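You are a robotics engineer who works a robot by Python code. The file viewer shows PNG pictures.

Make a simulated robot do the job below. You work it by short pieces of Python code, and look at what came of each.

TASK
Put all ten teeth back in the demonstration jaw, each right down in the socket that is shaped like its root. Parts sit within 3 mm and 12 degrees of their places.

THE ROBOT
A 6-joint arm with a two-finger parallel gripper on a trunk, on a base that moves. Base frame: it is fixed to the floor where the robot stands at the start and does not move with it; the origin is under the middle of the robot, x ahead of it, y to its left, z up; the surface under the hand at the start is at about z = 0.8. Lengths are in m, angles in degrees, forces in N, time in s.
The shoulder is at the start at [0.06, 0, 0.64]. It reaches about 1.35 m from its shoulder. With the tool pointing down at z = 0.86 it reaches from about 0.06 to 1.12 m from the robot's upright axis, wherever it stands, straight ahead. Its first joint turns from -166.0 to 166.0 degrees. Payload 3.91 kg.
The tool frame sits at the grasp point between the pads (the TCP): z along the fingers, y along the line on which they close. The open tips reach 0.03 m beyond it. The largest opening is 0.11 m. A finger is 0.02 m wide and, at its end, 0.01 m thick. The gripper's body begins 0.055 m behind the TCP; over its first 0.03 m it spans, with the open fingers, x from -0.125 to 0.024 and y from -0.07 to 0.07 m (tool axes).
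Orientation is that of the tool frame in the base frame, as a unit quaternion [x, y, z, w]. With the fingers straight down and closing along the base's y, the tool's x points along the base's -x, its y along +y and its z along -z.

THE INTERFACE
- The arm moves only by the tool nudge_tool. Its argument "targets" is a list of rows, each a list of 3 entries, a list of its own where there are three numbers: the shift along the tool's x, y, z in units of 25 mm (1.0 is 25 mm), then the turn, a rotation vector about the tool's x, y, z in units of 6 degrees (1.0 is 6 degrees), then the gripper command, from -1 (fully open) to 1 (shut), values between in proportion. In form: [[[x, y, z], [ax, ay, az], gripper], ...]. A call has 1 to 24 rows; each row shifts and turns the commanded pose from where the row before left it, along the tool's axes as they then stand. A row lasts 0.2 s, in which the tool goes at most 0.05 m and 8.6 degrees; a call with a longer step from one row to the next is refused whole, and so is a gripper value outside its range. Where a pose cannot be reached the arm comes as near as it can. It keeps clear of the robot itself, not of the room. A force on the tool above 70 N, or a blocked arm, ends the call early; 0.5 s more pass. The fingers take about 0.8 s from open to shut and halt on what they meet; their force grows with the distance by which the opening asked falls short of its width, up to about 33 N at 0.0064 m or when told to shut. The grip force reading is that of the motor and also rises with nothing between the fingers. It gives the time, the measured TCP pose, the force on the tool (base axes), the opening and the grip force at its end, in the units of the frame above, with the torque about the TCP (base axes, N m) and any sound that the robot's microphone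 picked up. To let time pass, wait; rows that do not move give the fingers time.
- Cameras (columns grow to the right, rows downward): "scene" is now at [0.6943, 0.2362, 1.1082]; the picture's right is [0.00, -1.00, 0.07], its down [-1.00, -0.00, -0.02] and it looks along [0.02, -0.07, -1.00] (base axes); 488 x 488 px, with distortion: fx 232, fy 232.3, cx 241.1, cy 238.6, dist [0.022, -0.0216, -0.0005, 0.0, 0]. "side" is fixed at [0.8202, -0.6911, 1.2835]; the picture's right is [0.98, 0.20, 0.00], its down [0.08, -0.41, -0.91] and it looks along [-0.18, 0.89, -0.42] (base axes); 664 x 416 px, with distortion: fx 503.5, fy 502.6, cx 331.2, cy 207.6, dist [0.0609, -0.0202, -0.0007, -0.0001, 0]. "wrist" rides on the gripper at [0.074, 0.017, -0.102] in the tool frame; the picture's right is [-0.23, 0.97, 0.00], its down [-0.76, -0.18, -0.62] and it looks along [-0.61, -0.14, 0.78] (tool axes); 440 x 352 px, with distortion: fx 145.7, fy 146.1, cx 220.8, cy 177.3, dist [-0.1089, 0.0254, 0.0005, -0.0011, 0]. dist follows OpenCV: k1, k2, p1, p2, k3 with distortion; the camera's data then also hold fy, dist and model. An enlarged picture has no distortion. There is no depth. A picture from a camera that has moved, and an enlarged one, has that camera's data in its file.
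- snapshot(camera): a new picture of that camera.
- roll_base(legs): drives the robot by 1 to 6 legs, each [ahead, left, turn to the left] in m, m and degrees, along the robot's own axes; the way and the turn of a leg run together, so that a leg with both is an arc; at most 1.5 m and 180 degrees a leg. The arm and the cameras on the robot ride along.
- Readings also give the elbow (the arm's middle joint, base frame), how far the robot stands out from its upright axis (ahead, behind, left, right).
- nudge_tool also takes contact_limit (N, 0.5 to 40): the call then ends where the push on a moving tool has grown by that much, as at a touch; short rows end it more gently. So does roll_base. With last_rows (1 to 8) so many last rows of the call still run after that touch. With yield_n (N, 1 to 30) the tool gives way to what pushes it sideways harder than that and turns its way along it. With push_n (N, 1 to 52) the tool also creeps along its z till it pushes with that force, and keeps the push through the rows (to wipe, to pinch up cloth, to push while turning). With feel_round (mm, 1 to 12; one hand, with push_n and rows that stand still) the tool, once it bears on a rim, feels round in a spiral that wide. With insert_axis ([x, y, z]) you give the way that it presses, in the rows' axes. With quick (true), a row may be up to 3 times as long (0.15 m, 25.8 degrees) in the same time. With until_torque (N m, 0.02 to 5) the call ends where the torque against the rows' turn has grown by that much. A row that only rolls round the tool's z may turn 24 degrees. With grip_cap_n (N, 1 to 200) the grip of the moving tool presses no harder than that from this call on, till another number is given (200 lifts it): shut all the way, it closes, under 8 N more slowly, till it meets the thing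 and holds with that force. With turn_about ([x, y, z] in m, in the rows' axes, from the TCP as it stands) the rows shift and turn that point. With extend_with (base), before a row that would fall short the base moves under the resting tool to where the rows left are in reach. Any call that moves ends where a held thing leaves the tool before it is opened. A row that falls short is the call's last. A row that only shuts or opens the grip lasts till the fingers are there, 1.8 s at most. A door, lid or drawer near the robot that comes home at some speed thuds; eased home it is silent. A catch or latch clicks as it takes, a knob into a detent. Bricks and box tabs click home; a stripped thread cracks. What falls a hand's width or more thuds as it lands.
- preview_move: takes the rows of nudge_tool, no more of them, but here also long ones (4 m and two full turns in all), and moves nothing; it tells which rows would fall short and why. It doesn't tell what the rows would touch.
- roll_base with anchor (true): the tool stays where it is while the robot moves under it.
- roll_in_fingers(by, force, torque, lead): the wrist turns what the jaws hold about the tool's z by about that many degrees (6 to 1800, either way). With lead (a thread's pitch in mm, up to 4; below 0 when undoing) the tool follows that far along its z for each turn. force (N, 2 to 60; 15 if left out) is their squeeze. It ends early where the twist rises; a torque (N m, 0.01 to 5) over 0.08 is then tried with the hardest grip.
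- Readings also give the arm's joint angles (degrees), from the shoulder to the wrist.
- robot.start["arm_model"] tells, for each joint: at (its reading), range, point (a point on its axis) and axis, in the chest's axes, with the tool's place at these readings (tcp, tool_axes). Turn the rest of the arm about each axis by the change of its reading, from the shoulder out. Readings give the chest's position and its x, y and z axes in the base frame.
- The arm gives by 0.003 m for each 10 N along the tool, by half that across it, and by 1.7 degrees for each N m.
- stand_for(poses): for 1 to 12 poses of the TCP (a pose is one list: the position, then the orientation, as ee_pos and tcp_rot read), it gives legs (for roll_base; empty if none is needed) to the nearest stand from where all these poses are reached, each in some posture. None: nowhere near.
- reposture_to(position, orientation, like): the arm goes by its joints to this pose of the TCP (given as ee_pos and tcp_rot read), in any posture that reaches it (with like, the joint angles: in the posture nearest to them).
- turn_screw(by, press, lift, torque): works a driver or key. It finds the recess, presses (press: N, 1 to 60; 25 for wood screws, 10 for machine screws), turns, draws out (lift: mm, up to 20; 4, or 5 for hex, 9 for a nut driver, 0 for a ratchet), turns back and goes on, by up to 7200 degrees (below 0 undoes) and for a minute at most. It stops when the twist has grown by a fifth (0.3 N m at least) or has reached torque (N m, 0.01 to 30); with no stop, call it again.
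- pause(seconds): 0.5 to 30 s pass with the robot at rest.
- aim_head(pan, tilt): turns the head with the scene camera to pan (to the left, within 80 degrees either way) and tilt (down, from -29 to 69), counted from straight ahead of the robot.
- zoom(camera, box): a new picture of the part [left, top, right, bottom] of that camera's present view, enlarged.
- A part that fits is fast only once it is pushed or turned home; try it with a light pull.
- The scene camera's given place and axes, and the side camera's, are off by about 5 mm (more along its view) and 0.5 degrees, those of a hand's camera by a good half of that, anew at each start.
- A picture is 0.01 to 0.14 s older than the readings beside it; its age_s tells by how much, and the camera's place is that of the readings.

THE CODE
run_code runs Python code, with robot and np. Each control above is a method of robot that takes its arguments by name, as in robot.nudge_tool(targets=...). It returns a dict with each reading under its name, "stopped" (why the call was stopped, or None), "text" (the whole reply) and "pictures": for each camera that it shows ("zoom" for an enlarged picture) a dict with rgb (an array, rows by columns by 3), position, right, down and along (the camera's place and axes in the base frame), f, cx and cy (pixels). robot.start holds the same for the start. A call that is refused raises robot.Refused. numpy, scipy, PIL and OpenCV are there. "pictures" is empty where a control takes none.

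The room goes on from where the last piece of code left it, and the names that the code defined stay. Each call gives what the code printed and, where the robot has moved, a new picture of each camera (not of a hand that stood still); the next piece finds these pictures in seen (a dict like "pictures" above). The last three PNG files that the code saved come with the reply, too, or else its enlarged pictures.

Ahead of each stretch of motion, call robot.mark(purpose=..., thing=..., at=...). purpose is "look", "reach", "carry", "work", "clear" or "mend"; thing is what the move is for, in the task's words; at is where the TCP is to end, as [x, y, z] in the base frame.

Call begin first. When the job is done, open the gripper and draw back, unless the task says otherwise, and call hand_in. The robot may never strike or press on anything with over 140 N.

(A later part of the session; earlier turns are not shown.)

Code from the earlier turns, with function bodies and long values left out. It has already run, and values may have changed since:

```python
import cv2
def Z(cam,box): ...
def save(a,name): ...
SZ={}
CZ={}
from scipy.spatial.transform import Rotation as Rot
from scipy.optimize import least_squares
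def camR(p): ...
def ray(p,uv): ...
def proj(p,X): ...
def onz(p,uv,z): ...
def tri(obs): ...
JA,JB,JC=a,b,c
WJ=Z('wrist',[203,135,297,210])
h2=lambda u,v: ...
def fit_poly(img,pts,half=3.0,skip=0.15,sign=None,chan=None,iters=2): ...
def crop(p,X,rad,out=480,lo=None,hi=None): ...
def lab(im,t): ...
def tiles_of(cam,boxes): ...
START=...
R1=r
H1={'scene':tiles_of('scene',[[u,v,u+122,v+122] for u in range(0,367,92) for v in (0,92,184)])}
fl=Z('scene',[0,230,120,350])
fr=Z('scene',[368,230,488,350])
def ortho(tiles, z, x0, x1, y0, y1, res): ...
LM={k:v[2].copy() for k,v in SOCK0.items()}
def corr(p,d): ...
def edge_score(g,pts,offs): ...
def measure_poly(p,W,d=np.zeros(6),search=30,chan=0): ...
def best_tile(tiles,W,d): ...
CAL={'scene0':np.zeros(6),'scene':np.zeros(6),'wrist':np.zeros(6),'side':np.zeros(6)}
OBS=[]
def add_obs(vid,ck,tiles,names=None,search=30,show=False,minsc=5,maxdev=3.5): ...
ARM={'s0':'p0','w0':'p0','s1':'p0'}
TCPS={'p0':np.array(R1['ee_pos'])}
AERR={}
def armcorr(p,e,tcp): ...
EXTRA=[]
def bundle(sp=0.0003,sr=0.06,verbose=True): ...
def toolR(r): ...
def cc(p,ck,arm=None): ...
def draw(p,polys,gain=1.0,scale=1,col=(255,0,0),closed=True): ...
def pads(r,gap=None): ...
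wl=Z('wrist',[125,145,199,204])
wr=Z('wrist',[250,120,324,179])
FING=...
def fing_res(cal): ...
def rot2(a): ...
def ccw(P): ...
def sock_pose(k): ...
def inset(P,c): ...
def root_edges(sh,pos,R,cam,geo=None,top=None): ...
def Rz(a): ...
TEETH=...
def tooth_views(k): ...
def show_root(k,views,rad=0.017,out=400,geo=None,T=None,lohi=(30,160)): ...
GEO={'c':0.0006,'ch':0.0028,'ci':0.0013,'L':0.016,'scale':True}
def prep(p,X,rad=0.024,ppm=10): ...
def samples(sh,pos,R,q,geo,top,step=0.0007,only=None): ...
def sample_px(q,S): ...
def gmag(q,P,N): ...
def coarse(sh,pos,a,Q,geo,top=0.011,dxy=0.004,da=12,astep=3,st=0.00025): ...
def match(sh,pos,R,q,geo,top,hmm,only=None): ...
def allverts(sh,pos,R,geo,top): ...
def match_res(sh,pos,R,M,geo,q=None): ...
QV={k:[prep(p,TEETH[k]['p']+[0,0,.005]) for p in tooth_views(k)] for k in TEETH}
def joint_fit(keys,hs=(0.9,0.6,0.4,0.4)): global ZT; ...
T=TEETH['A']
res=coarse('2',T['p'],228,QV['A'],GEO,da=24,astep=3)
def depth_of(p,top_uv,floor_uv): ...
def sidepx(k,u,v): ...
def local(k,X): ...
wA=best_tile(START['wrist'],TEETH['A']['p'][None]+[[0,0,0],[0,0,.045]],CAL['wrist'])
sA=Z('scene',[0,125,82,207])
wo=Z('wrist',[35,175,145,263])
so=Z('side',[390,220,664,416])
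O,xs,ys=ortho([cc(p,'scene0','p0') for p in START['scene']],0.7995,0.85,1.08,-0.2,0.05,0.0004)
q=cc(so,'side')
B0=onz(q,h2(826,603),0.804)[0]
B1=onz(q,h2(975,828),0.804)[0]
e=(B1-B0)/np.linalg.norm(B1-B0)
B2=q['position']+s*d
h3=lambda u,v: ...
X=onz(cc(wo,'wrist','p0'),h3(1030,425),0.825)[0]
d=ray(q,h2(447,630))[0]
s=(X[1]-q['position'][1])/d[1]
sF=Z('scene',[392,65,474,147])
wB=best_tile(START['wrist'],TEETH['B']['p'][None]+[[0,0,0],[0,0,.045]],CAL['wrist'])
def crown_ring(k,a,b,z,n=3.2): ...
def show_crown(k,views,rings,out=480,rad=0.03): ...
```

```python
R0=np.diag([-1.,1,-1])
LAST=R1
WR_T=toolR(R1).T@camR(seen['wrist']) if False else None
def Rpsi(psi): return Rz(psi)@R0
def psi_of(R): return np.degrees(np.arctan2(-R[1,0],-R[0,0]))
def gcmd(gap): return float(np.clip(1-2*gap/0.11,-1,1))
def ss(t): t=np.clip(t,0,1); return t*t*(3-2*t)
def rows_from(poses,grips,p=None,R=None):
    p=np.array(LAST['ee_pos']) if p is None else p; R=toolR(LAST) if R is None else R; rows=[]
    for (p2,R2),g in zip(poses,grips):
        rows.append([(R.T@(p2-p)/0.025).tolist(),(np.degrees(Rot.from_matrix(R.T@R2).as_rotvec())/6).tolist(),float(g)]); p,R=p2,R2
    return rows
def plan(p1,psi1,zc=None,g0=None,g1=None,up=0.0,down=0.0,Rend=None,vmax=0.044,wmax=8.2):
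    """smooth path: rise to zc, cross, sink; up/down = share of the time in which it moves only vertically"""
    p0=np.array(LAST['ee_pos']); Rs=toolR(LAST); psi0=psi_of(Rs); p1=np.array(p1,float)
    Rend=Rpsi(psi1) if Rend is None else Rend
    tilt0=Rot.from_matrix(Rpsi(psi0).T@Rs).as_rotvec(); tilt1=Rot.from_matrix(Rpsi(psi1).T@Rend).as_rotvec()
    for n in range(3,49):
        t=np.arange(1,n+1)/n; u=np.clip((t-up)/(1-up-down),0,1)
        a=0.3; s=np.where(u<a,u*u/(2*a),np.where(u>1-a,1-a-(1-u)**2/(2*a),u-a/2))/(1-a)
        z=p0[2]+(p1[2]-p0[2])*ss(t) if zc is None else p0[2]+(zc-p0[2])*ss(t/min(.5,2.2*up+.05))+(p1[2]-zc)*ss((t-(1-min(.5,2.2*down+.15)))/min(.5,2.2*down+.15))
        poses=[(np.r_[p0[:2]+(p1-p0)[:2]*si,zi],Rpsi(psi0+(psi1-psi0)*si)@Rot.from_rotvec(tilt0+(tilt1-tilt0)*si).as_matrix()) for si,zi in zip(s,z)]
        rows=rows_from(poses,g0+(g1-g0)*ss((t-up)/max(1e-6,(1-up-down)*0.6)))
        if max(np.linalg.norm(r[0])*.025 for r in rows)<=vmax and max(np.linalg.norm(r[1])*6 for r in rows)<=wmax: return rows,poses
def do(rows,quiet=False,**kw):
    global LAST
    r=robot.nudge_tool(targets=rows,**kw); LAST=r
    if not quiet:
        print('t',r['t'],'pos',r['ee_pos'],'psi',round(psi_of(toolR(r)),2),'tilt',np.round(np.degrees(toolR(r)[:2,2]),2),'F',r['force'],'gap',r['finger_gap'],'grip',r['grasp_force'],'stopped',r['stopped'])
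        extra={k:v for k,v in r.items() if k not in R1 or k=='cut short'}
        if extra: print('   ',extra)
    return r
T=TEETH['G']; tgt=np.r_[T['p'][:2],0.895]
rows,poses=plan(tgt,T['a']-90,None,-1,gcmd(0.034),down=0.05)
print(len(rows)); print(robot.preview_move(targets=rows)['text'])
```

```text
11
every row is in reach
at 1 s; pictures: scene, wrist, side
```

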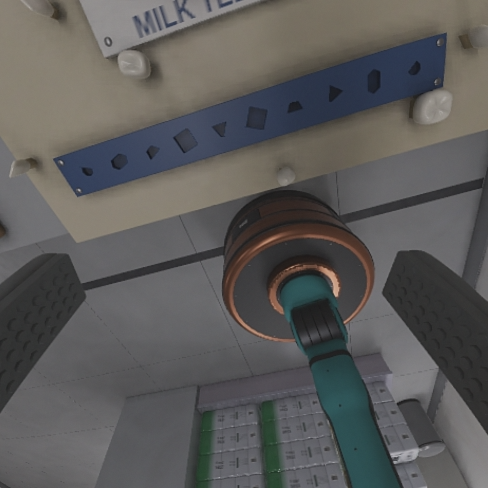

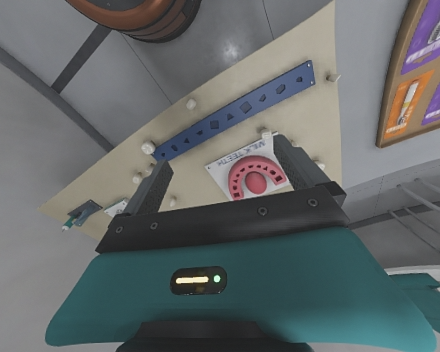

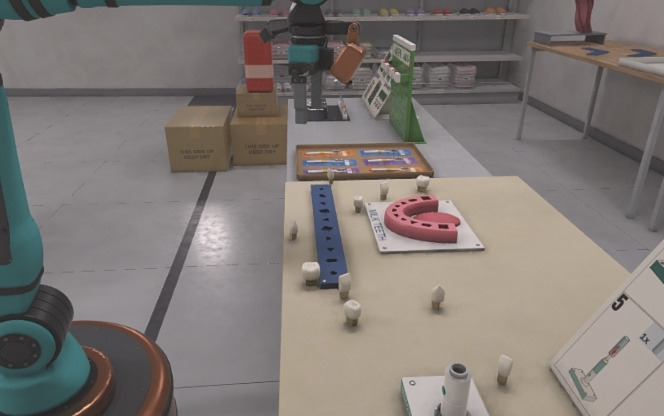

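```python
robot.mark(purpose='reach',thing='central incisor (trapezoid root)',at=[float(T['p'][0]),float(T['p'][1]),0.849])
r=do(rows); print(r['text']); print(tgt)
```

```text
t 4.7 pos [0.6977, 0.0004, 0.8941] psi 44.67 tilt [ 0.04 -0.11] F [-0.3, -0.4, -0.4] gap 0.0343 grip 0.1 stopped None
    {"joints allow a turn about the tool's z of": [210.0, -120.0]}
t: 4.7
ee_pos: [0.6977, 0.0004, 0.8941]
tcp_rot: [-0.38, 0.925, -0.001, 0.0]
force: [-0.3, -0.4, -0.4]
wrist_torque: [0.0, 0.0, 0.04]
finger_gap: 0.0343
grasp_force: 0.1
joint angles: [-0.2, 5.1, 0.0, 102.7, -0.1, 72.0, -44.5]
elbow: [0.161, -0.0018, 1.2251]
joints allow a turn about the tool's z of: [210.0, -120.0]
robot x, y, heading: [-0.0013, 0.0005, 0.1]
stands out: [0.8, 0.305, 0.305, 0.305]
chest position: [0.0621, 0.0003, 0.6392]
chest axes: [[1.0, 0.0, -0.0034], [0.0, 1.0, 0.0], [0.0034, 0.0, 1.0]]
head pan, tilt: [-1.1, 29.7]
[0.6997 0.0019 0.895 ]
at 5 s; pictures: scene, wrist, side
```

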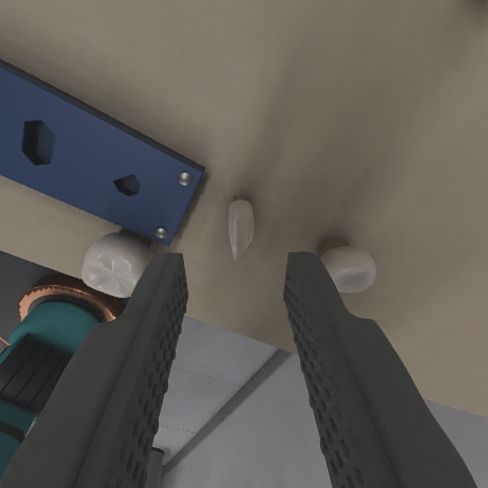

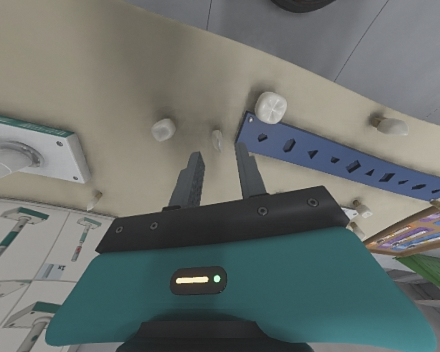

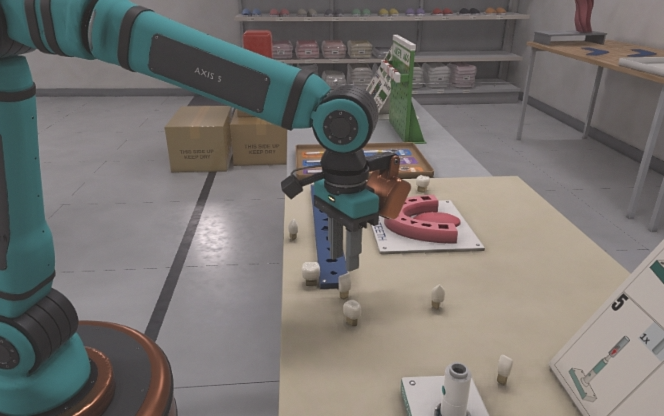

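```python
RT_S=[(toolR(x),camR(p)) for x,p in ((robot.start,robot.start['pictures']['wrist']),)]
RT_S.append((toolR(R1),camR(wl)))
def toolRq(r): return Rot.from_quat(r['tcp_rot']).as_matrix()
def wrist_in_tool(): return Rot.from_matrix([a.T@b for a,b in RT_S]).mean().as_matrix()
def toolR(r):
    p=r.get('pictures',{}).get('wrist')
    return toolRq(r) if p is None else camR(p)@wrist_in_tool().T
RT_S.append((toolRq(LAST),camR(LAST['pictures']['wrist'])))
SIZE={'scene':(488,488),'wrist':(440,352),'side':(664,416)}
FULL={}
def refresh():
    for c_ in SIZE: FULL[c_]=robot.snapshot(camera=c_)['pictures'][c_]
def zoom_at(cam,X,rad):
    p=cc(FULL[cam],cam); X=np.array(X); d=(X-p['position'])@p['along']
    if d<0.02: return None
    n=((X-p['position'])@camR(p))[:2]/d
    if np.abs(n).max()>1.9: return None
    u,v=proj(p,X)[0]; W,Hh=SIZE[cam]
    if not(3<u<W-3 and 3<v<Hh-3): return None
    hh=max(rad*p['f']/d*np.sqrt(1+n@n*0.5),Hh/12); hh=min(hh,Hh/2-1); hw=hh*W/Hh
    u=np.clip(u,hw,W-hw); v=np.clip(v,hh,Hh-hh)
    return Z(cam,[u-hw,v-hh,u+hw,v+hh])
FILLED=set()
def observe(pid,search=14,cams=('scene','wrist'),skip=()):
    TCPS[pid]=np.array(LAST['ee_pos']); out={}
    for cam in cams:
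        vid=cam[0]+pid; n0=len(OBS); got=[]
        for k in LM:
            if k in FILLED or k in skip: continue
            X=LM[k].mean(0); dv=FULL[cam]['position']-X
            if dv[2]/np.linalg.norm(dv)<0.4: continue
            p=zoom_at(cam,X,0.019)
            if p is None: continue
            sc=p['f']/np.linalg.norm(dv)/1e3
            if sc>7: # keep edges sharp for the fit
                s=6/sc; q=dict(p); q['rgb']=cv2.resize(p['rgb'],None,fx=s,fy=s,interpolation=cv2.INTER_AREA)
                s=q['rgb'].shape[1]/p['rgb'].shape[1] if False else s
                q['f']=p['f']*s; q['cx']=(p['cx']+.5)*s-.5; q['cy']=(p['cy']+.5)*s-.5; p=q
            res=add_obs(vid,cam,[p],[k],search=search,minsc=11.5,maxdev=2.5)
            if res and res[0][4]: got.append((k,res[0][3]))
        if len(OBS)>n0: ARM[vid]=pid
        print(cam,got)
refresh(); observe('p1'); bundle()
zs=zoom_at('scene',T['p']+[0,0,.02],0.028); zw=zoom_at('wrist',T['p']+[0,0,.02],0.028); zd=zoom_at('side',T['p']+[0,0,.02],0.028)
save(show_root('G',[cc(zs,'scene','p1'),cc(zw,'wrist','p1'),cc(zd,'side')],rad=0.028,out=600,lohi=(10,170)),'a.png')
```

```text
Traceback (most recent call last):
  File "code25", line 9, in <module>
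    RT_S.append((toolRq(LAST),camR(LAST['pictures']['wrist'])))
                                   ~~~~~~~~~~~~~~~~^^^^^^^^^
KeyError: 'wrist'
at 5 s; pictures: none, as the robot has not moved
```

```python
SIZE={'scene':(488,488),'wrist':(440,352),'side':(664,416)}
FULL={}
def refresh():
    for c_ in SIZE: FULL[c_]=robot.snapshot(camera=c_)['pictures'][c_]
def attach(r):
    p=robot.snapshot(camera='wrist')['pictures']['wrist']; r['pictures']={'wrist':p}; RT_S.append((toolRq(r),camR(p)))
def do(rows,quiet=False,**kw):
    global LAST
    r=robot.nudge_tool(targets=rows,**kw); attach(r); LAST=r
    if not quiet:
        print('t',r['t'],'pos',r['ee_pos'],'psi',round(psi_of(toolR(r)),2),'tilt',np.round(np.degrees(toolR(r)[:2,2]),2),'F',r['force'],'gap',r['finger_gap'],'grip',r['grasp_force'],'stopped',r['stopped'])
        extra={k:v for k,v in r.items() if (k not in R1 or k=='cut short') and not k.startswith('joints allow')}
        if extra: print('   ',extra)
    return r
attach(LAST)
def zoom_at(cam,X,rad):
    p=cc(FULL[cam],cam); X=np.array(X); d=(X-p['position'])@p['along']
    if d<0.02: return None
    n=((X-p['position'])@camR(p))[:2]/d
    if np.abs(n).max()>1.9: return None
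    u,v=proj(p,X)[0]; W,Hh=SIZE[cam]
    if not(3<u<W-3 and 3<v<Hh-3): return None
    hh=max(rad*p['f']/d*np.sqrt(1+n@n*0.5),Hh/12); hh=min(hh,Hh/2-1); hw=hh*W/Hh
    u=np.clip(u,hw,W-hw); v=np.clip(v,hh,Hh-hh)
    return Z(cam,[u-hw,v-hh,u+hw,v+hh])
FILLED=set()
def observe(pid,search=14,cams=('scene','wrist'),skip=()):
    TCPS[pid]=np.array(LAST['ee_pos']); out={}
    for cam in cams:
        vid=cam[0]+pid; n0=len(OBS); got=[]
        for k in LM:
            if k in FILLED or k in skip: continue
            X=LM[k].mean(0); dv=FULL[cam]['position']-X
            if dv[2]/np.linalg.norm(dv)<0.4: continue
            p=zoom_at(cam,X,0.019)
            if p is None: continue
            sc=p['f']/np.linalg.norm(dv)/1e3
            if sc>7: # keep edges sharp for the fit
                s=6/sc; q=dict(p); q['rgb']=cv2.resize(p['rgb'],None,fx=s,fy=s,interpolation=cv2.INTER_AREA)
                q['f']=p['f']*s; q['cx']=(p['cx']+.5)*s-.5; q['cy']=(p['cy']+.5)*s-.5; p=q
            res=add_obs(vid,cam,[p],[k],search=search,minsc=11.5,maxdev=2.5)
            if res and res[0][4]: got.append((k,res[0][3]))
        if len(OBS)>n0: ARM[vid]=pid
        print(cam,got)
refresh(); observe('p1'); bundle()
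zs=zoom_at('scene',T['p']+[0,0,.02],0.028); zw=zoom_at('wrist',T['p']+[0,0,.02],0.028); zd=zoom_at('side',T['p']+[0,0,.02],0.028)
save(show_root('G',[cc(zs,'scene','p1'),cc(zw,'wrist','p1'),cc(zd,'side')],rad=0.028,out=600,lohi=(10,170)),'a.png')
```

```text
scene [('b9', [0.3, 5.9])]
wrist [('b1', [2.1, -6.4]), ('b2', [2.6, -6.1]), ('b3', [2.7, -6.0]), ('b4', [3.1, -6.1]), ('b5', [2.4, -5.9]), ('b6', [2.4, -6.1]), ('b7', [2.3, -6.3]), ('b9', [0.8, -7.8])]
scene0 [-2.25  7.43  3.79] [0.183 0.35  0.023] 1.0019 sd [0.33 0.34 0.54] [0.07 0.06 0.09]
scene [-2.32  7.49  4.31] [0.281 0.285 0.044] 1.0019 sd [0.28 0.28 0.45] [0.09 0.08 0.08]
wrist [ 3.53 -1.13  1.01] [ 0.14  -0.194  0.139] 0.9946 sd [0.31 0.35 0.53] [0.08 0.07 0.08]
side [-2.87 -0.44 -0.05] [-0.027  0.007 -0.165] 1.0022 sd [1.31 0.56 2.57] [0.02 0.08 0.05]
zj [0.8326] [0.0005] zb [0.8107] L1 [0.7528 0.291  0.8326] [0.0005 0.0004]
p0 [-0.27  0.07 -0.18] [-0.053  0.016  0.016]
p1 [ 0.29 -0.06  0.18] [ 0.039  0.002 -0.051]
{'s0': 0.29, 's1': 0.42, 'w0': 0.38, 'side': 0.39, 'sp1': 0.5, 'wp1': 0.76} [0.53]
at 5 s; pictures: a.png
```

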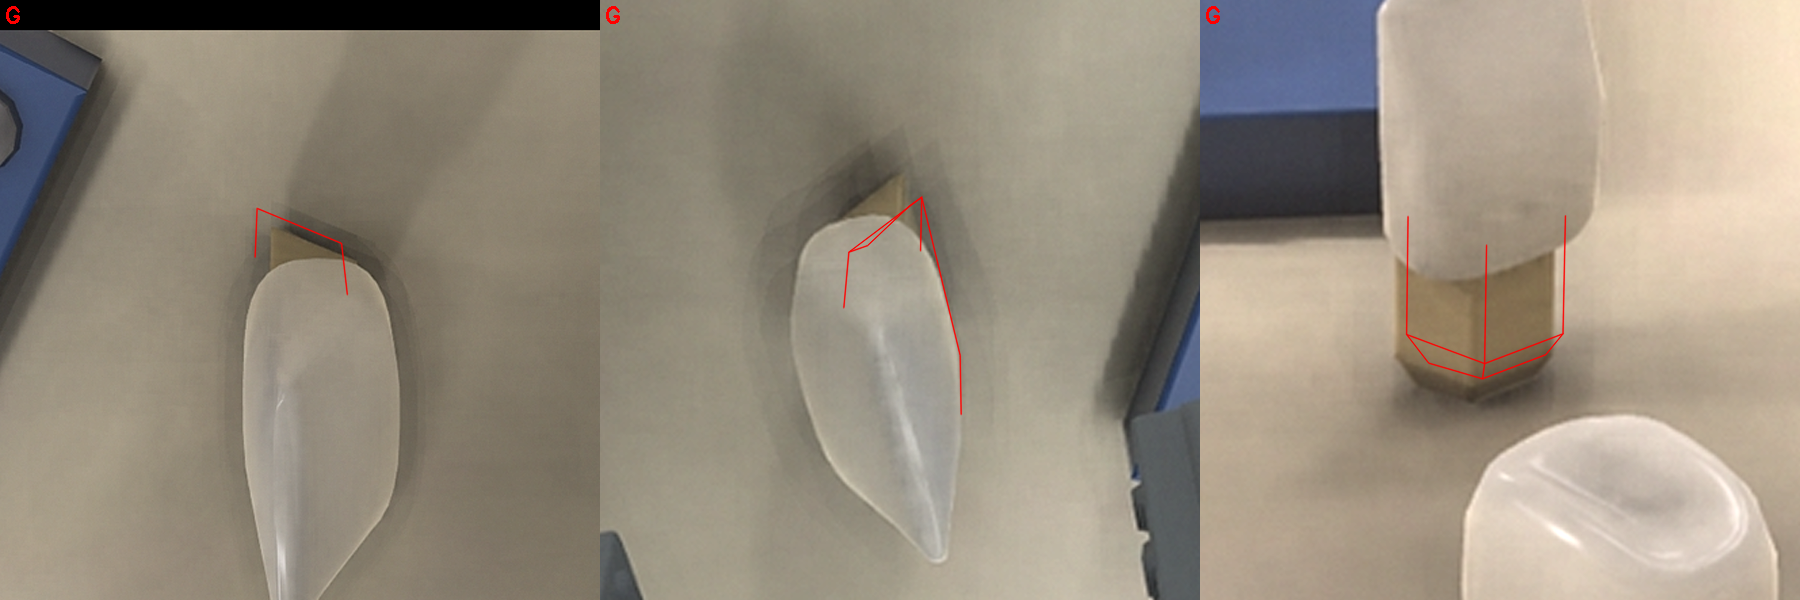

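```python
bundle(sp=0.0005,sr=0.1)
def fit_tooth(k,views,dxy=0.003,da=6,fitz=True,zprior=None,dzs=(0,),top=0.011,hs=(0.8,0.5,0.35,0.35),verbose=True):
    T=TEETH[k]; Q=[prep(p,T['p']+[0,0,.005]) for p in views if p is not None]
    res=[]
    for dz in dzs: res+=coarse(T['sh'],T['p']+[0,0,dz],T['a'],Q,GEO,top=top,dxy=dxy,da=da,astep=2 if da else 1)
    res.sort(key=lambda x:-x[0]); x=np.r_[res[0][2]*1e3,res[0][1]]; z0=(T['p'][2] if zprior is None else zprior)*1e3
    for h in hs:
        Ms=[match(T['sh'],x[:3]/1e3,Rz(x[3]),q,GEO,top,h) for q in Q]
        f=lambda y:np.concatenate([match_res(T['sh'],y[:3]/1e3,Rz(y[3]),M,GEO) for M in Ms]+[[(y[2]-z0)/(0.5 if fitz else 0.02)]])
        s=least_squares(f,x,loss='soft_l1',max_nfev=10); x=s.x
    sd=np.sqrt(np.diag(np.linalg.inv(s.jac.T@s.jac)))
    if verbose: print(k,'moved',np.round(x[:3]-T['p']*1e3,2),round(x[3]-T['a'],2),'->',np.round(x,2),'sd',np.round(sd,2),'cost',round(s.cost,1),[round(M['w'].sum()) for M in Ms])
    T['p']=x[:3]/1e3; T['a']=x[3]
V=[cc(zs,'scene','p1'),cc(zw,'wrist','p1'),cc(zd,'side'),cc(CZ['G'],'scene0','p0')]
fit_tooth('G',V,dzs=(-.002,-.0015,-.001,-.0005,0),zprior=0.7987)
save(show_root('G',V,rad=0.018,out=480,lohi=(10,170)),'a.png')
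```

```text
scene0 [-2.34  7.34  3.77] [ 0.171  0.336 -0.047] 1.002 sd [0.36 0.37 0.55] [0.09 0.08 0.1 ]
scene [-2.39  7.43  4.25] [ 0.265  0.313 -0.019] 1.002 sd [0.3  0.3  0.46] [0.11 0.09 0.09]
wrist [ 3.52 -1.15  0.99] [ 0.139 -0.156  0.089] 0.9947 sd [0.35 0.38 0.55] [0.1  0.09 0.09]
side [-1.99 -0.46 -0.53] [-0.028 -0.046 -0.187] 1.0029 sd [1.58 0.64 2.71] [0.02 0.1  0.06]
zj [0.8326] [0.0006] zb [0.8107] L1 [0.7527 0.2911 0.8326] [0.0006 0.0006]
p0 [-0.43  0.1  -0.25] [-0.085 -0.002  0.004]
p1 [ 0.47 -0.09  0.25] [ 0.037  0.001 -0.062]
{'s0': 0.29, 's1': 0.41, 'w0': 0.38, 'side': 0.39, 'sp1': 0.5, 'wp1': 0.75} [0.47]
G moved [-0.5 -2.7 -2.1] 1.29 -> [699.2   -0.78 797.67 136.06] sd [0.02 0.02 0.03 0.14] cost 80.6 [19, 15, 43, 72]
at 5 s; pictures: a.png
```

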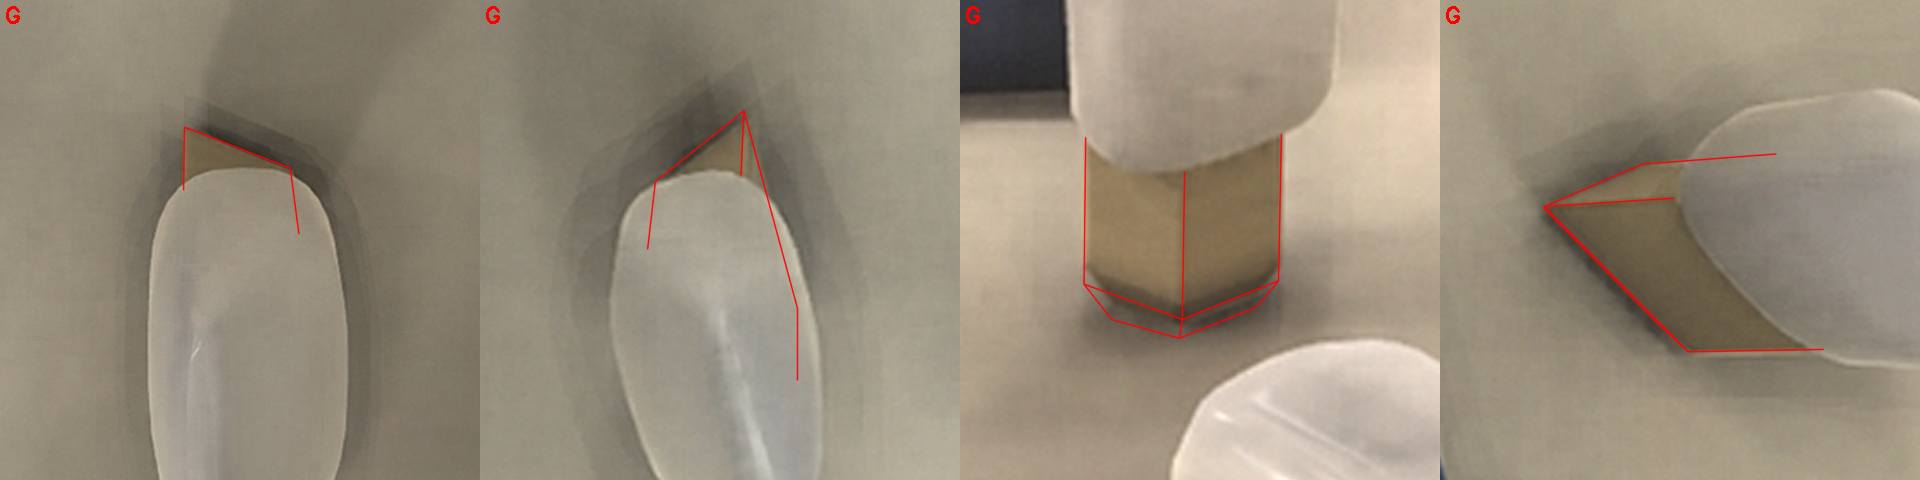

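```python
def ztab(): return LM['b0'][0,2]-0.012
T['p'][2]=ztab(); fit_tooth('G',V,fitz=False,dxy=0.0015,da=4)
def line(p1,Rend,n,g0,g1=None,ease=True):
    p0=np.array(LAST['ee_pos']); Rs=toolR(LAST); dv=Rot.from_matrix(Rs.T@Rend).as_rotvec(); g1=g0 if g1 is None else g1
    t=np.arange(1,n+1)/n; s=ss(t) if ease else t; sl=ss(t*1.7) if ease else t
    poses=[(np.r_[p0[:2]+(p1-p0)[:2]*a,p0[2]+(p1-p0)[2]*b],Rs@Rot.from_rotvec(dv*a).as_matrix()) for a,b in zip(sl,s)]
    return rows_from(poses,g0+(g1-g0)*t)
GZ=0.0495
tgt=T['p']+[0,0,GZ]-AERR['p1'][:3]; print(tgt)
r=do(line(tgt,Rpsi(T['a']-90-np.degrees(AERR['p1'][5])),5,gcmd(0.034),gcmd(0.024)))
refresh()
zs=zoom_at('scene',T['p']+[0,0,.02],0.028); zw=zoom_at('wrist',T['p']+[0,0,.02],0.028); zd=zoom_at('side',T['p']+[0,0,.02],0.028)
save(show_root('G',[cc(zs,'scene'),cc(zw,'wrist'),cc(zd,'side')],rad=0.028,out=600,lohi=(10,170)),'a.png')
```

```text
G moved [-0.03  0.54 -0.17] -0.11 -> [699.17  -0.24 798.52 135.95] sd [0.02 0.03 0.03 0.17] cost 116.7 [14, 18, 62, 71]
[ 0.6987 -0.0001  0.8478]
t 6.9 pos [0.6999, -0.0003, 0.8506] psi 45.84 tilt [0.14 0.27] F [0.0, 0.4, 0.8] gap 0.0246 grip 0.0 stopped None
at 7 s; pictures: scene, wrist, side, a.png
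```

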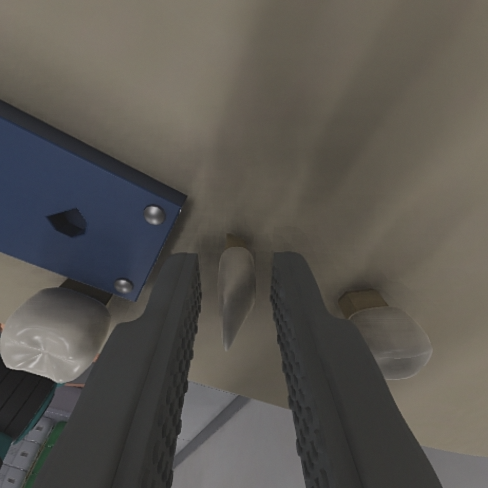

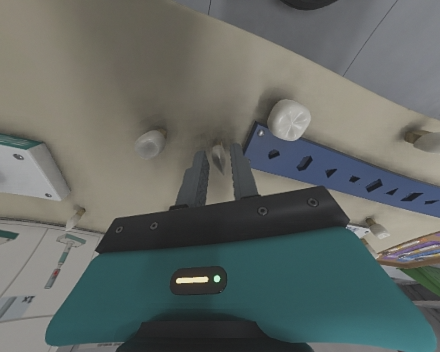

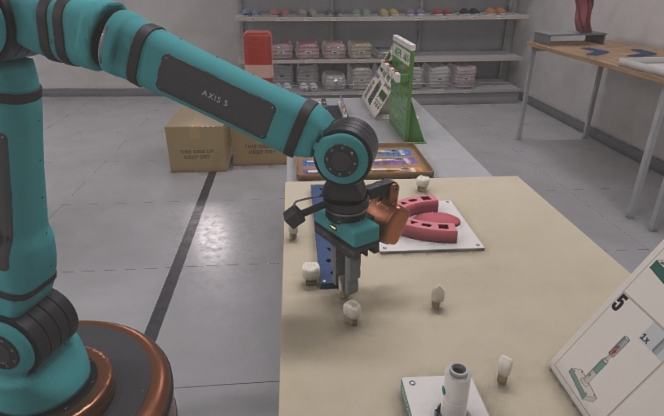

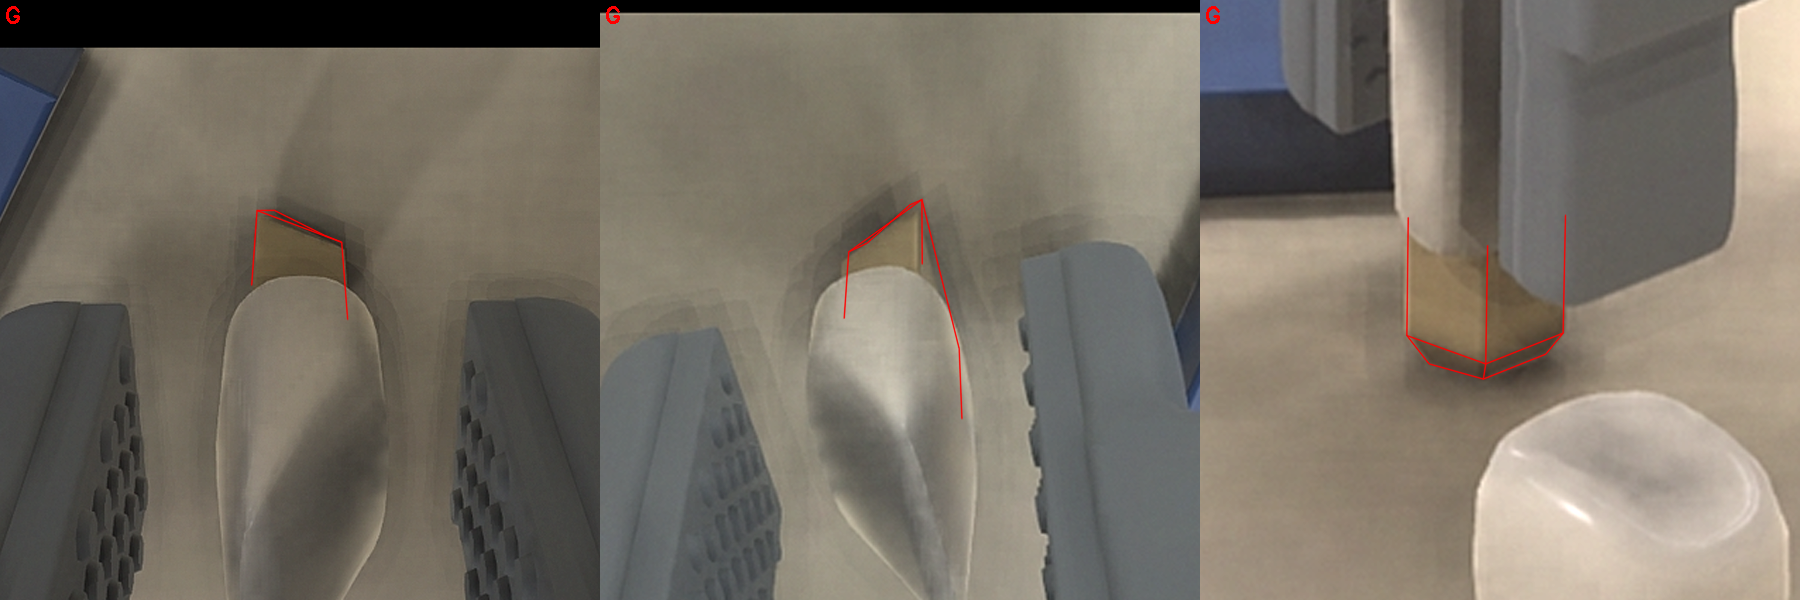

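```python
observe('p2'); bundle(sp=0.0005,sr=0.1)
rows=[[[0,0,0.1],[0,0,0],gcmd(0.021)],[[0,0,0],[0,0,0],gcmd(0.017)],[[0,0,0],[0,0,0],gcmd(0.012)],[[0,0,0],[0,0,0],1.0],[[0,0,0],[0,0,0],1.0]]
r=do(rows); print(r['text'])
refresh()
zs=zoom_at('scene',T['p']+[0,0,.02],0.028); zw=zoom_at('wrist',T['p']+[0,0,.02],0.028); zd=zoom_at('side',T['p']+[0,0,.02],0.028)
save(show_root('G',[cc(zs,'scene'),cc(zw,'wrist'),cc(zd,'side')],rad=0.028,out=600,lohi=(10,170)),'a.png')
```

```text
scene [('b9', [-2.4, 3.2])]
wrist [('b4', [-7.8, 0.8]), ('b5', [-7.5, 1.5]), ('b6', [-6.9, 2.3]), ('b7', [-6.1, 3.2]), ('b8', [-5.1, 4.3])]
scene0 [-2.2   7.26  4.36] [ 0.194  0.298 -0.044] 0.9985 sd [0.35 0.36 0.48] [0.09 0.07 0.1 ]
scene [-2.46  7.39  4.72] [ 0.259  0.317 -0.032] 0.9985 sd [0.29 0.29 0.39] [0.1  0.09 0.09]
wrist [ 3.39 -1.14  0.33] [ 0.08  -0.121  0.113] 0.9964 sd [0.33 0.37 0.5 ] [0.09 0.08 0.09]
side [-1.53 -1.01 -0.52] [-0.029 -0.057 -0.197] 1.0032 sd [1.45 0.56 2.64] [0.02 0.09 0.05]
zj [0.8334] [0.0005] zb [0.8115] L1 [0.7529 0.2908 0.8334] [0.0006 0.0005]
p0 [-0.28 -0.11 -0.11] [-0.114  0.012  0.017]
p1 [ 0.67 -0.11  0.77] [-0.038 -0.03  -0.071]
p2 [-0.36  0.23 -0.67] [ 0.121  0.045 -0.001]
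{'s0': 0.32, 's1': 0.46, 'w0': 0.38, 'side': 0.38, 'sp1': 0.48, 'wp1': 0.81, 'sp2': 0.61, 'wp2': 0.43} [0.54]
t 8.2 pos [0.7011, -0.0006, 0.8487] psi 45.86 tilt [-0.01  0.3 ] F [-0.1, 0.6, 0.6] gap 0.0111 grip 32.9 stopped None
    {'mean force': [-0.11, 0.07, 0.5]}
t: 8.2
ee_pos: [0.7011, -0.0006, 0.8487]
tcp_rot: [-0.389, 0.921, 0.002, 0.001]
force: [-0.1, 0.6, 0.6]
mean force: [-0.11, 0.07, 0.5]
wrist_torque: [-0.04, 0.01, 0.04]
finger_gap: 0.0111
grasp_force: 32.9
joint angles: [0.1, 6.5, 0.0, 106.1, 0.3, 67.2, -46.0]
elbow: [0.1724, 0.0004, 1.2243]
joints allow a turn about the tool's z of: [210.0, -120.0]
robot x, y, heading: [-0.0013, 0.0005, 0.1]
stands out: [0.801, 0.305, 0.305, 0.305]
chest position: [0.0622, 0.0003, 0.6392]
chest axes: [[1.0, 0.0, -0.0035], [0.0, 1.0, 0.0], [0.0035, 0.0, 1.0]]
head pan, tilt: [-1.1, 29.7]
at 8 s; pictures: scene, wrist, side, a.png
```

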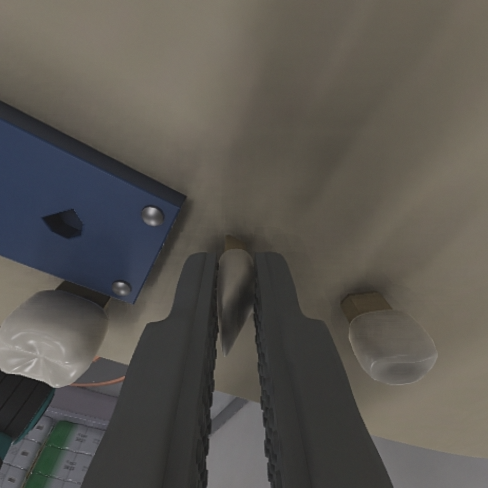

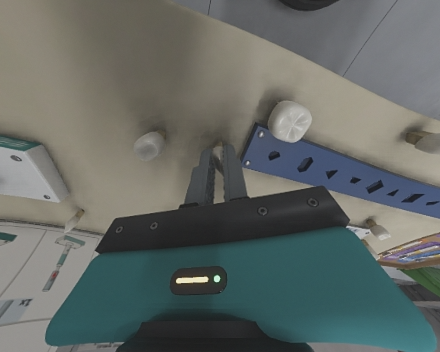

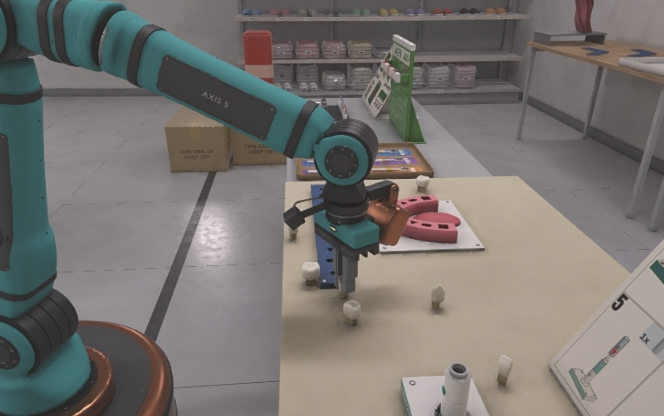

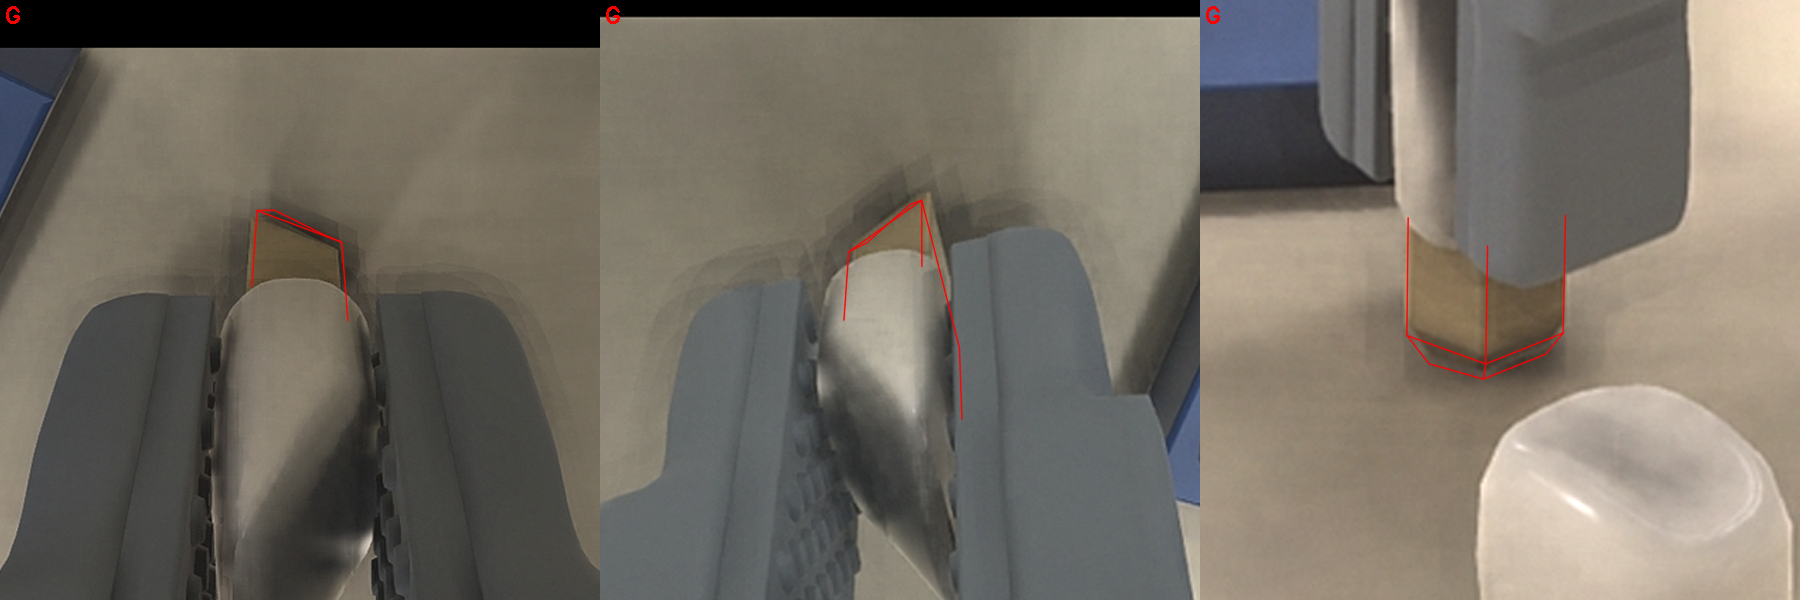

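```python
def to_tool(p,r=None):
    r=r or LAST; R=toolR(r); t=np.array(r['ee_pos']); q=dict(p)
    q['position']=R.T@(p['position']-t)
    for a in('right','down','along'): q[a]=R.T@np.array(p[a])
    return q
HELD={}
def start_held(k,pid=None):
    R=toolR(LAST); T=TEETH[k]; e=AERR[pid][:3] if pid else 0
    HELD.clear(); HELD.update(k=k,sh=T['sh'],p=R.T@(T['p']-np.array(LAST['ee_pos'])-e),R=R.T@Rz(T['a']))
    HELD['p0']=HELD['p'].copy(); HELD['R0']=HELD['R'].copy()
def held_world(r=None,pid=None):
    r=r or LAST; R=toolR(r); t=np.array(r['ee_pos'])
    if pid in AERR: R=Rot.from_rotvec(AERR[pid][3:]).as_matrix()@R; t=t+AERR[pid][:3]
    return t+R@HELD['p'],R@HELD['R']
def fit_held(search=0.0015,top=0.013,hs=(0.6,0.4,0.3,0.3),stilt=0.7,sz=0.5,name='a.png',pid=None,zs_=(0,)):
    X,_=held_world(); P=[zoom_at(c_,X+[0,0,.008],0.022) for c_ in('scene','wrist')]
    V=[to_tool(cc(p,c_)) for p,c_ in zip(P,('scene','wrist'))]
    Q=[prep(p,HELD['p']+HELD['R'][:,2]*.005) for p in V]; sh=HELD['sh']; R=HELD['R']; p=HELD['p']
    if search:
        o=np.arange(-search,search+1e-9,0.00015); D=np.stack(np.meshgrid(o,o,zs_),-1).reshape(-1,3); sc=np.zeros(len(D))
        for q in Q:
            PP,N=sample_px(q,samples(sh,p,R,q,GEO,top,0.0007)); off=proj(q,p+D)-proj(q,p)
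            g,wh=gmag(q,PP[None]+off[:,None],N[None]); sc+=(np.sqrt(np.minimum(g,0.15))*(~wh)).sum(1)
        p=p+D[sc.argmax()]
    x=np.r_[p*1e3,np.degrees(Rot.from_matrix(R@HELD['R0'].T).as_rotvec())]
    RR=lambda y:Rot.from_rotvec(np.radians(y[3:])).as_matrix()@HELD['R0']
    for h in hs:
        Ms=[match(sh,x[:3]/1e3,RR(x),q,GEO,top,h) for q in Q]
        f=lambda y:np.concatenate([0.5*match_res(sh,y[:3]/1e3,RR(y),M,GEO) for M in Ms]+[[(y[2]-HELD['p0'][2]*1e3)/sz,y[3]/stilt,y[4]/stilt,y[5]/3]])
        s=least_squares(f,x,loss='soft_l1',max_nfev=10); x=s.x
    HELD['p']=x[:3]/1e3; HELD['R']=RR(x)
    print('in hand',np.round(x,2),'first',np.round(HELD['p0']*1e3,2),'sd',np.round(np.sqrt(np.diag(np.linalg.inv(s.jac.T@s.jac))),2),'cost',round(s.cost,1),[round(M['w'].sum()) for M in Ms])
    return P
def show_held(P,pid=None,sock=None,name='a.png',rad=0.02,out=640,lohi=(10,170)):
    X,R=held_world(pid=pid); zd=zoom_at('side',X+[0,0,.008],0.028); ims=[]
    for p in [cc(P[0],'scene',pid),cc(P[1],'wrist',pid),cc(zd,'side')]:
        q=crop(p,X+[0,0,.005],rad,out,*lohi)
        q['rgb']=draw(q,[np.array([a,b]) for _,a,b in root_edges(HELD['sh'],X,R,q['position'])],closed=False,col=(0,255,0))
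        if sock: q['rgb']=draw(q,[LM[sock]],col=(0,200,255))
        ims.append(q['rgb'])
    save(np.hstack(ims),name)
start_held('G','p2'); P=fit_held(); show_held(P,'p2')
def sock_target(sock,h,flip=0):
    """tool pose that puts the held root h above the socket's mouth"""
    c,a,_=sock_pose(sock); Rw=Rz(a+flip)@HELD['R'].T
    return np.r_[c,LM[sock][0,2]+h]-Rw@HELD['p'],Rw
tp,Rw=sock_target('R1',0.006); print(tp,psi_of(Rw),np.degrees(Rw[:2,2]))
```

```text
in hand [ 1.99  1.09 49.49 -0.64  0.31  0.46] first [ 1.18  1.04 49.51] sd [0.07 0.09 0.1  0.6  0.66 0.55] cost 9.3 [25, 37]
[0.7596 0.2683 0.8889] 121.55369638301558 [0.0967 0.6662]
at 8 s; pictures: a.png
```

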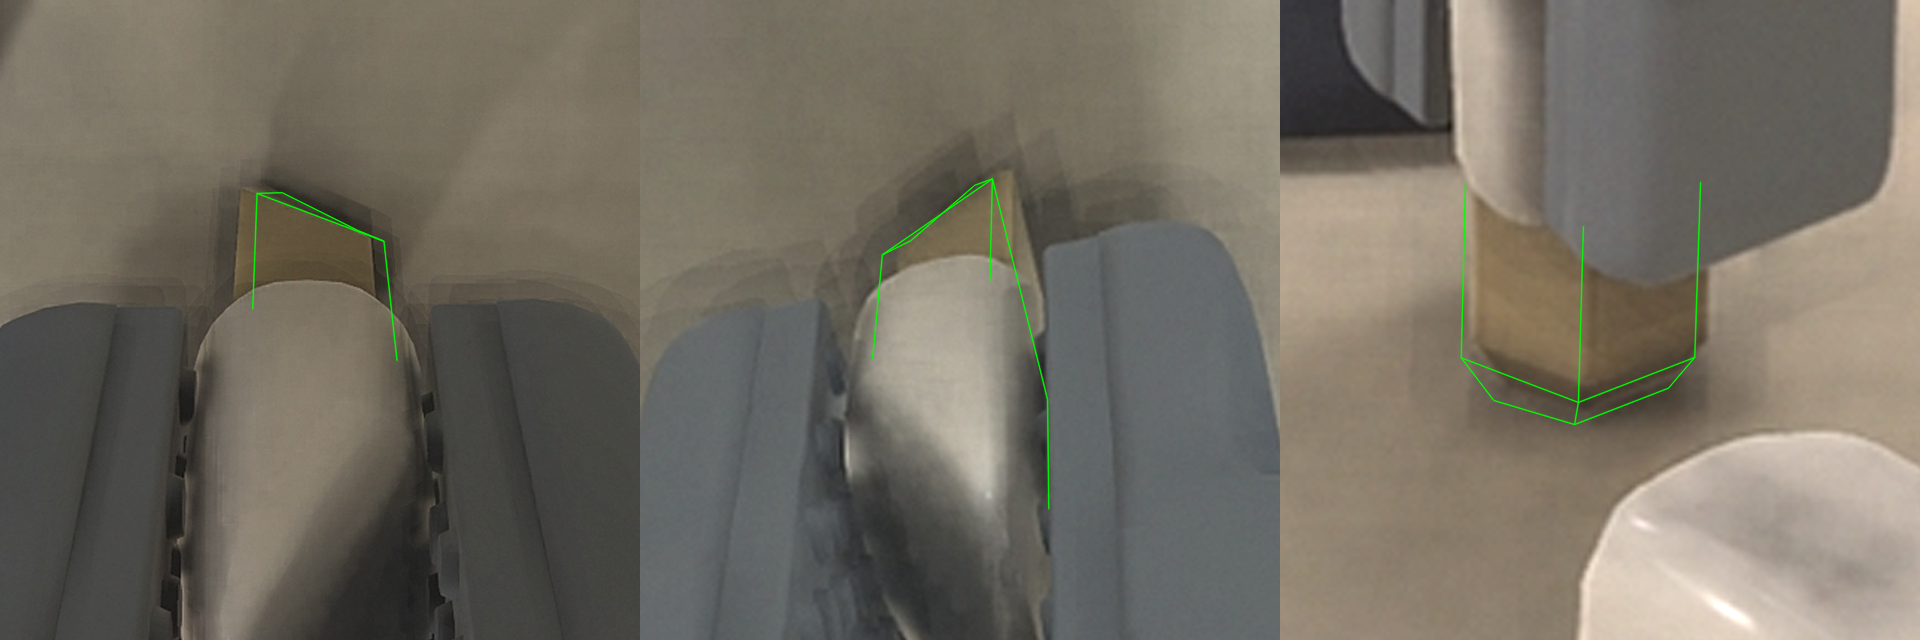

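```python
def rel(ee,p):
    R=camR(p)@wrist_in_tool().T; return np.round(R.T@(p['position']-np.array(ee))*1e3,2)
print('start',rel(robot.start['ee_pos'],robot.start['pictures']['wrist']))
print('R1',rel(R1['ee_pos'],wl))
for pid in('p1','p2'):
    p=[o[2] for o in OBS if o[0]=='w'+pid][0]; print(pid,rel(TCPS[pid],p),p['position'])
print('now',rel(LAST['ee_pos'],LAST['pictures']['wrist']),LAST['pictures']['wrist']['position'],FULL['wrist']['position'],seen['wrist']['position'])
for pid in('p1','p2'):
    p=[o[2] for o in OBS if o[0]=='w'+pid][0]; s_=[o[2] for o in OBS if o[0]=='s'+pid][0]
    print(pid,np.round(camR(p).T@(s_['position']-p['position'])*1e3,2),np.round(np.degrees(Rot.from_matrix(camR(p).T@camR(s_)).as_rotvec()),3))
for p,s_ in((wl,fl),(FULL['wrist'],FULL['scene'])): print(np.round(camR(p).T@(s_['position']-p['position'])*1e3,2),np.round(np.degrees(Rot.from_matrix(camR(p).T@camR(s_)).as_rotvec()),3))
print([np.round(np.degrees(Rot.from_matrix(wrist_in_tool().T@a.T@b).as_rotvec()),2) for a,b in RT_S])
s=robot.snapshot(camera='wrist'); print(s['text'])
```

```text
start [  72.93   15.68 -101.26]
R1 [  72.93   15.6  -101.31]
p1 [  73.87   17.84 -104.52] [ 0.6326 -0.0386  0.9987]
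p2 [  73.58   15.97 -102.45] [ 0.6369 -0.0424  0.9527]
now [  75.88   18.21 -101.41] [ 0.6352 -0.0429  0.9499] [ 0.6352 -0.0429  0.9499] [ 0.6352 -0.0429  0.9499]
p1 [ 12.47  64.76 136.37] [  0.059 -93.389 138.186]
p2 [ 13.21  63.73 136.09] [  0.074 -93.515 138.136]
[ 12.95  63.62 134.83] [ -0.104 -93.497 138.081]
[ 12.48  65.41 136.37] [  0.029 -93.598 138.131]
[array([ 0.  , -0.06,  0.03]), array([-0.04,  0.  ,  0.08]), array([ 0.04, -0.  , -0.04]), array([ 0.  , -0.02, -0.05]), array([-0.  ,  0.08, -0.02])]
taken
at 8 s; pictures: none, as the robot has not moved
```

```python
def obs_pic(v): return [o[2] for o in OBS if o[0]==v][0]
READ={'p0':(np.array(R1['ee_pos']),toolRq(R1),dict(wl),dict(fl)),
 'p1':(TCPS['p1'],RT_S[2][0],dict(obs_pic('wp1')),dict(obs_pic('sp1'))),
 'p2':(TCPS['p2'],RT_S[3][0],dict(obs_pic('wp2')),dict(obs_pic('sp2'))),
 'p3':(np.array(LAST['ee_pos']),toolRq(LAST),dict(FULL['wrist']),dict(FULL['scene']))}
NR={'wrist':wrist_in_tool(),'scene':Rot.from_matrix([v[1].T@camR(v[3]) for v in READ.values()]).mean().as_matrix()}
NP={'wrist':np.mean([v[1].T@(v[2]['position']-v[0]) for v in READ.values()],0),'scene':np.mean([v[1].T@(v[3]['position']-v[0]) for v in READ.values()],0)}
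print(NP)
def fuse(ee,Rq,w,s):
    R=Rot.from_matrix([Rq,camR(w)@NR['wrist'].T,camR(s)@NR['scene'].T]).mean(weights=[.5,1,1]).as_matrix()
    P=np.array([ee,w['position']-R@NP['wrist'],s['position']-R@NP['scene']])
    return np.average(P,0,weights=[.6,1,1]),R,P
POSE={}
for pid,v in READ.items():
    t_,R_,P_=fuse(*v); POSE[pid]=(t_,R_); TCPS[pid]=t_; print(pid,t_,np.round((P_-t_)*1e3,1).tolist())
def fix(p,cam,pose):
    t_,R_=pose; p['position']=t_+R_@NP[cam]; p['right'],p['down'],p['along']=(R_@NR[cam]).T; return p
for vid,ck,p,k,q in OBS:
    if ck in NP: fix(p,ck,POSE[ARM[vid]])
for p in [fl,fr,sA,sF]+H1['scene']: fix(p,'scene',POSE['p0'])
for p in [wl,wr,wo,WJ]+START['wrist']: fix(p,'wrist',POSE['p0'])
def fing_res(cal):
    out=[]
    for ck,p,X,uv in FING:
        W=POSE['p0'][0]+POSE['p0'][1]@np.array(X); q=corr(p,cal[ck]); q['f']=p['f']*cal[ck][6]
        d=(W-q['position'])@q['along']; out.append((proj(q,W)[0]-uv)*d/p['f']/0.0005)
    return np.concatenate(out)
EXTRA[:]=[fing_res]
CUR=POSE['p3']; PID='p3'; NPID=3
def Z(cam,box):
    p=robot.zoom(camera=cam,box=[float(b) for b in box])['pictures']['zoom']
    return fix(p,cam,CUR) if cam in NP else p
def refresh():
    for c_ in SIZE:
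        FULL[c_]=robot.snapshot(camera=c_)['pictures'][c_]
        if c_ in NP: fix(FULL[c_],c_,CUR)
import inspect
refresh()
_obs_old=observe
def observe(search=14,cams=('scene','wrist'),skip=()):
    _obs_old(PID,search,cams,skip); TCPS[PID]=POSE[PID][0]
observe()
bundle(sp=0.0006,sr=0.07)
for pid in POSE: print(pid,POSE[pid][0]+AERR[pid][:3],round(psi_of(POSE[pid][1])+np.degrees(AERR[pid][5]),2))
```

```text
{'wrist': array([ 0.0741,  0.0169, -0.1024]), 'scene': array([-0.0604, -0.0014, -0.0364])}
p0 [0.5829 0.2428 1.0708] [[-0.4, 0.9, 0.7], [0.7, -0.5, -0.4], [-0.5, -0.0, -0.0]]
p1 [0.6976 0.0011 0.8957] [[0.1, -0.7, -1.6], [-0.4, 0.2, 0.6], [0.3, 0.2, 0.4]]
p2 [ 0.7004 -0.0005  0.8504] [[-0.5, 0.2, 0.2], [0.4, -0.1, 0.2], [-0.1, 0.0, -0.3]]
p3 [ 0.6998 -0.0008  0.848 ] [[1.3, 0.2, 0.7], [-0.9, -0.3, -0.4], [0.1, 0.1, -0.0]]
scene [('b9', [0.8, 3.2])]
wrist [('b4', [-3.3, -2.4]), ('b5', [-3.4, -2.0]), ('b6', [-2.8, -1.7]), ('b7', [-2.4, -1.4]), ('b8', [-1.5, -1.2])]
scene0 [-1.52  6.86  4.28] [ 0.156  0.324 -0.083] 1.0023 sd [0.32 0.34 0.42] [0.07 0.06 0.09]
scene [-1.45  6.7   4.46] [ 0.174  0.363 -0.041] 1.0023 sd [0.25 0.26 0.34] [0.09 0.08 0.09]
wrist [ 2.35 -1.13  0.95] [-0.005 -0.038  0.147] 0.9993 sd [0.28 0.32 0.45] [0.08 0.07 0.08]
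side [-0.71 -0.24  1.91] [-0.027 -0.069 -0.211] 1.0014 sd [1.39 0.54 2.65] [0.02 0.09 0.05]
zj [0.8332] [0.0005] zb [0.8112] L1 [0.7535 0.2897 0.8332] [0.0006 0.0006]
p0 [ 0.13 -0.5   0.1 ] [-0.044 -0.01  -0.   ]
p1 [0.27 0.28 0.25] [0.003 0.003 0.018]
p2 [-0.31  0.08 -0.28] [ 0.001  0.002 -0.01 ]
p3 [-0.06  0.1  -0.05] [ 0.02   0.008 -0.016]
{'s0': 0.32, 's1': 0.5, 'w0': 0.38, 'side': 0.38, 'sp1': 0.23, 'wp1': 0.75, 'sp2': 0.29, 'wp2': 0.31, 'sp3': 0.3, 'wp3': 0.34} [0.7]
p0 [0.583  0.2423 1.0709] -0.04
p1 [0.6978 0.0014 0.8959] 44.71
p2 [ 0.7001 -0.0004  0.8501] 45.8
p3 [ 0.6997 -0.0007  0.848 ] 45.8
at 8 s; pictures: 151_zoom.png, 152_zoom.png, 153_zoom.png
```

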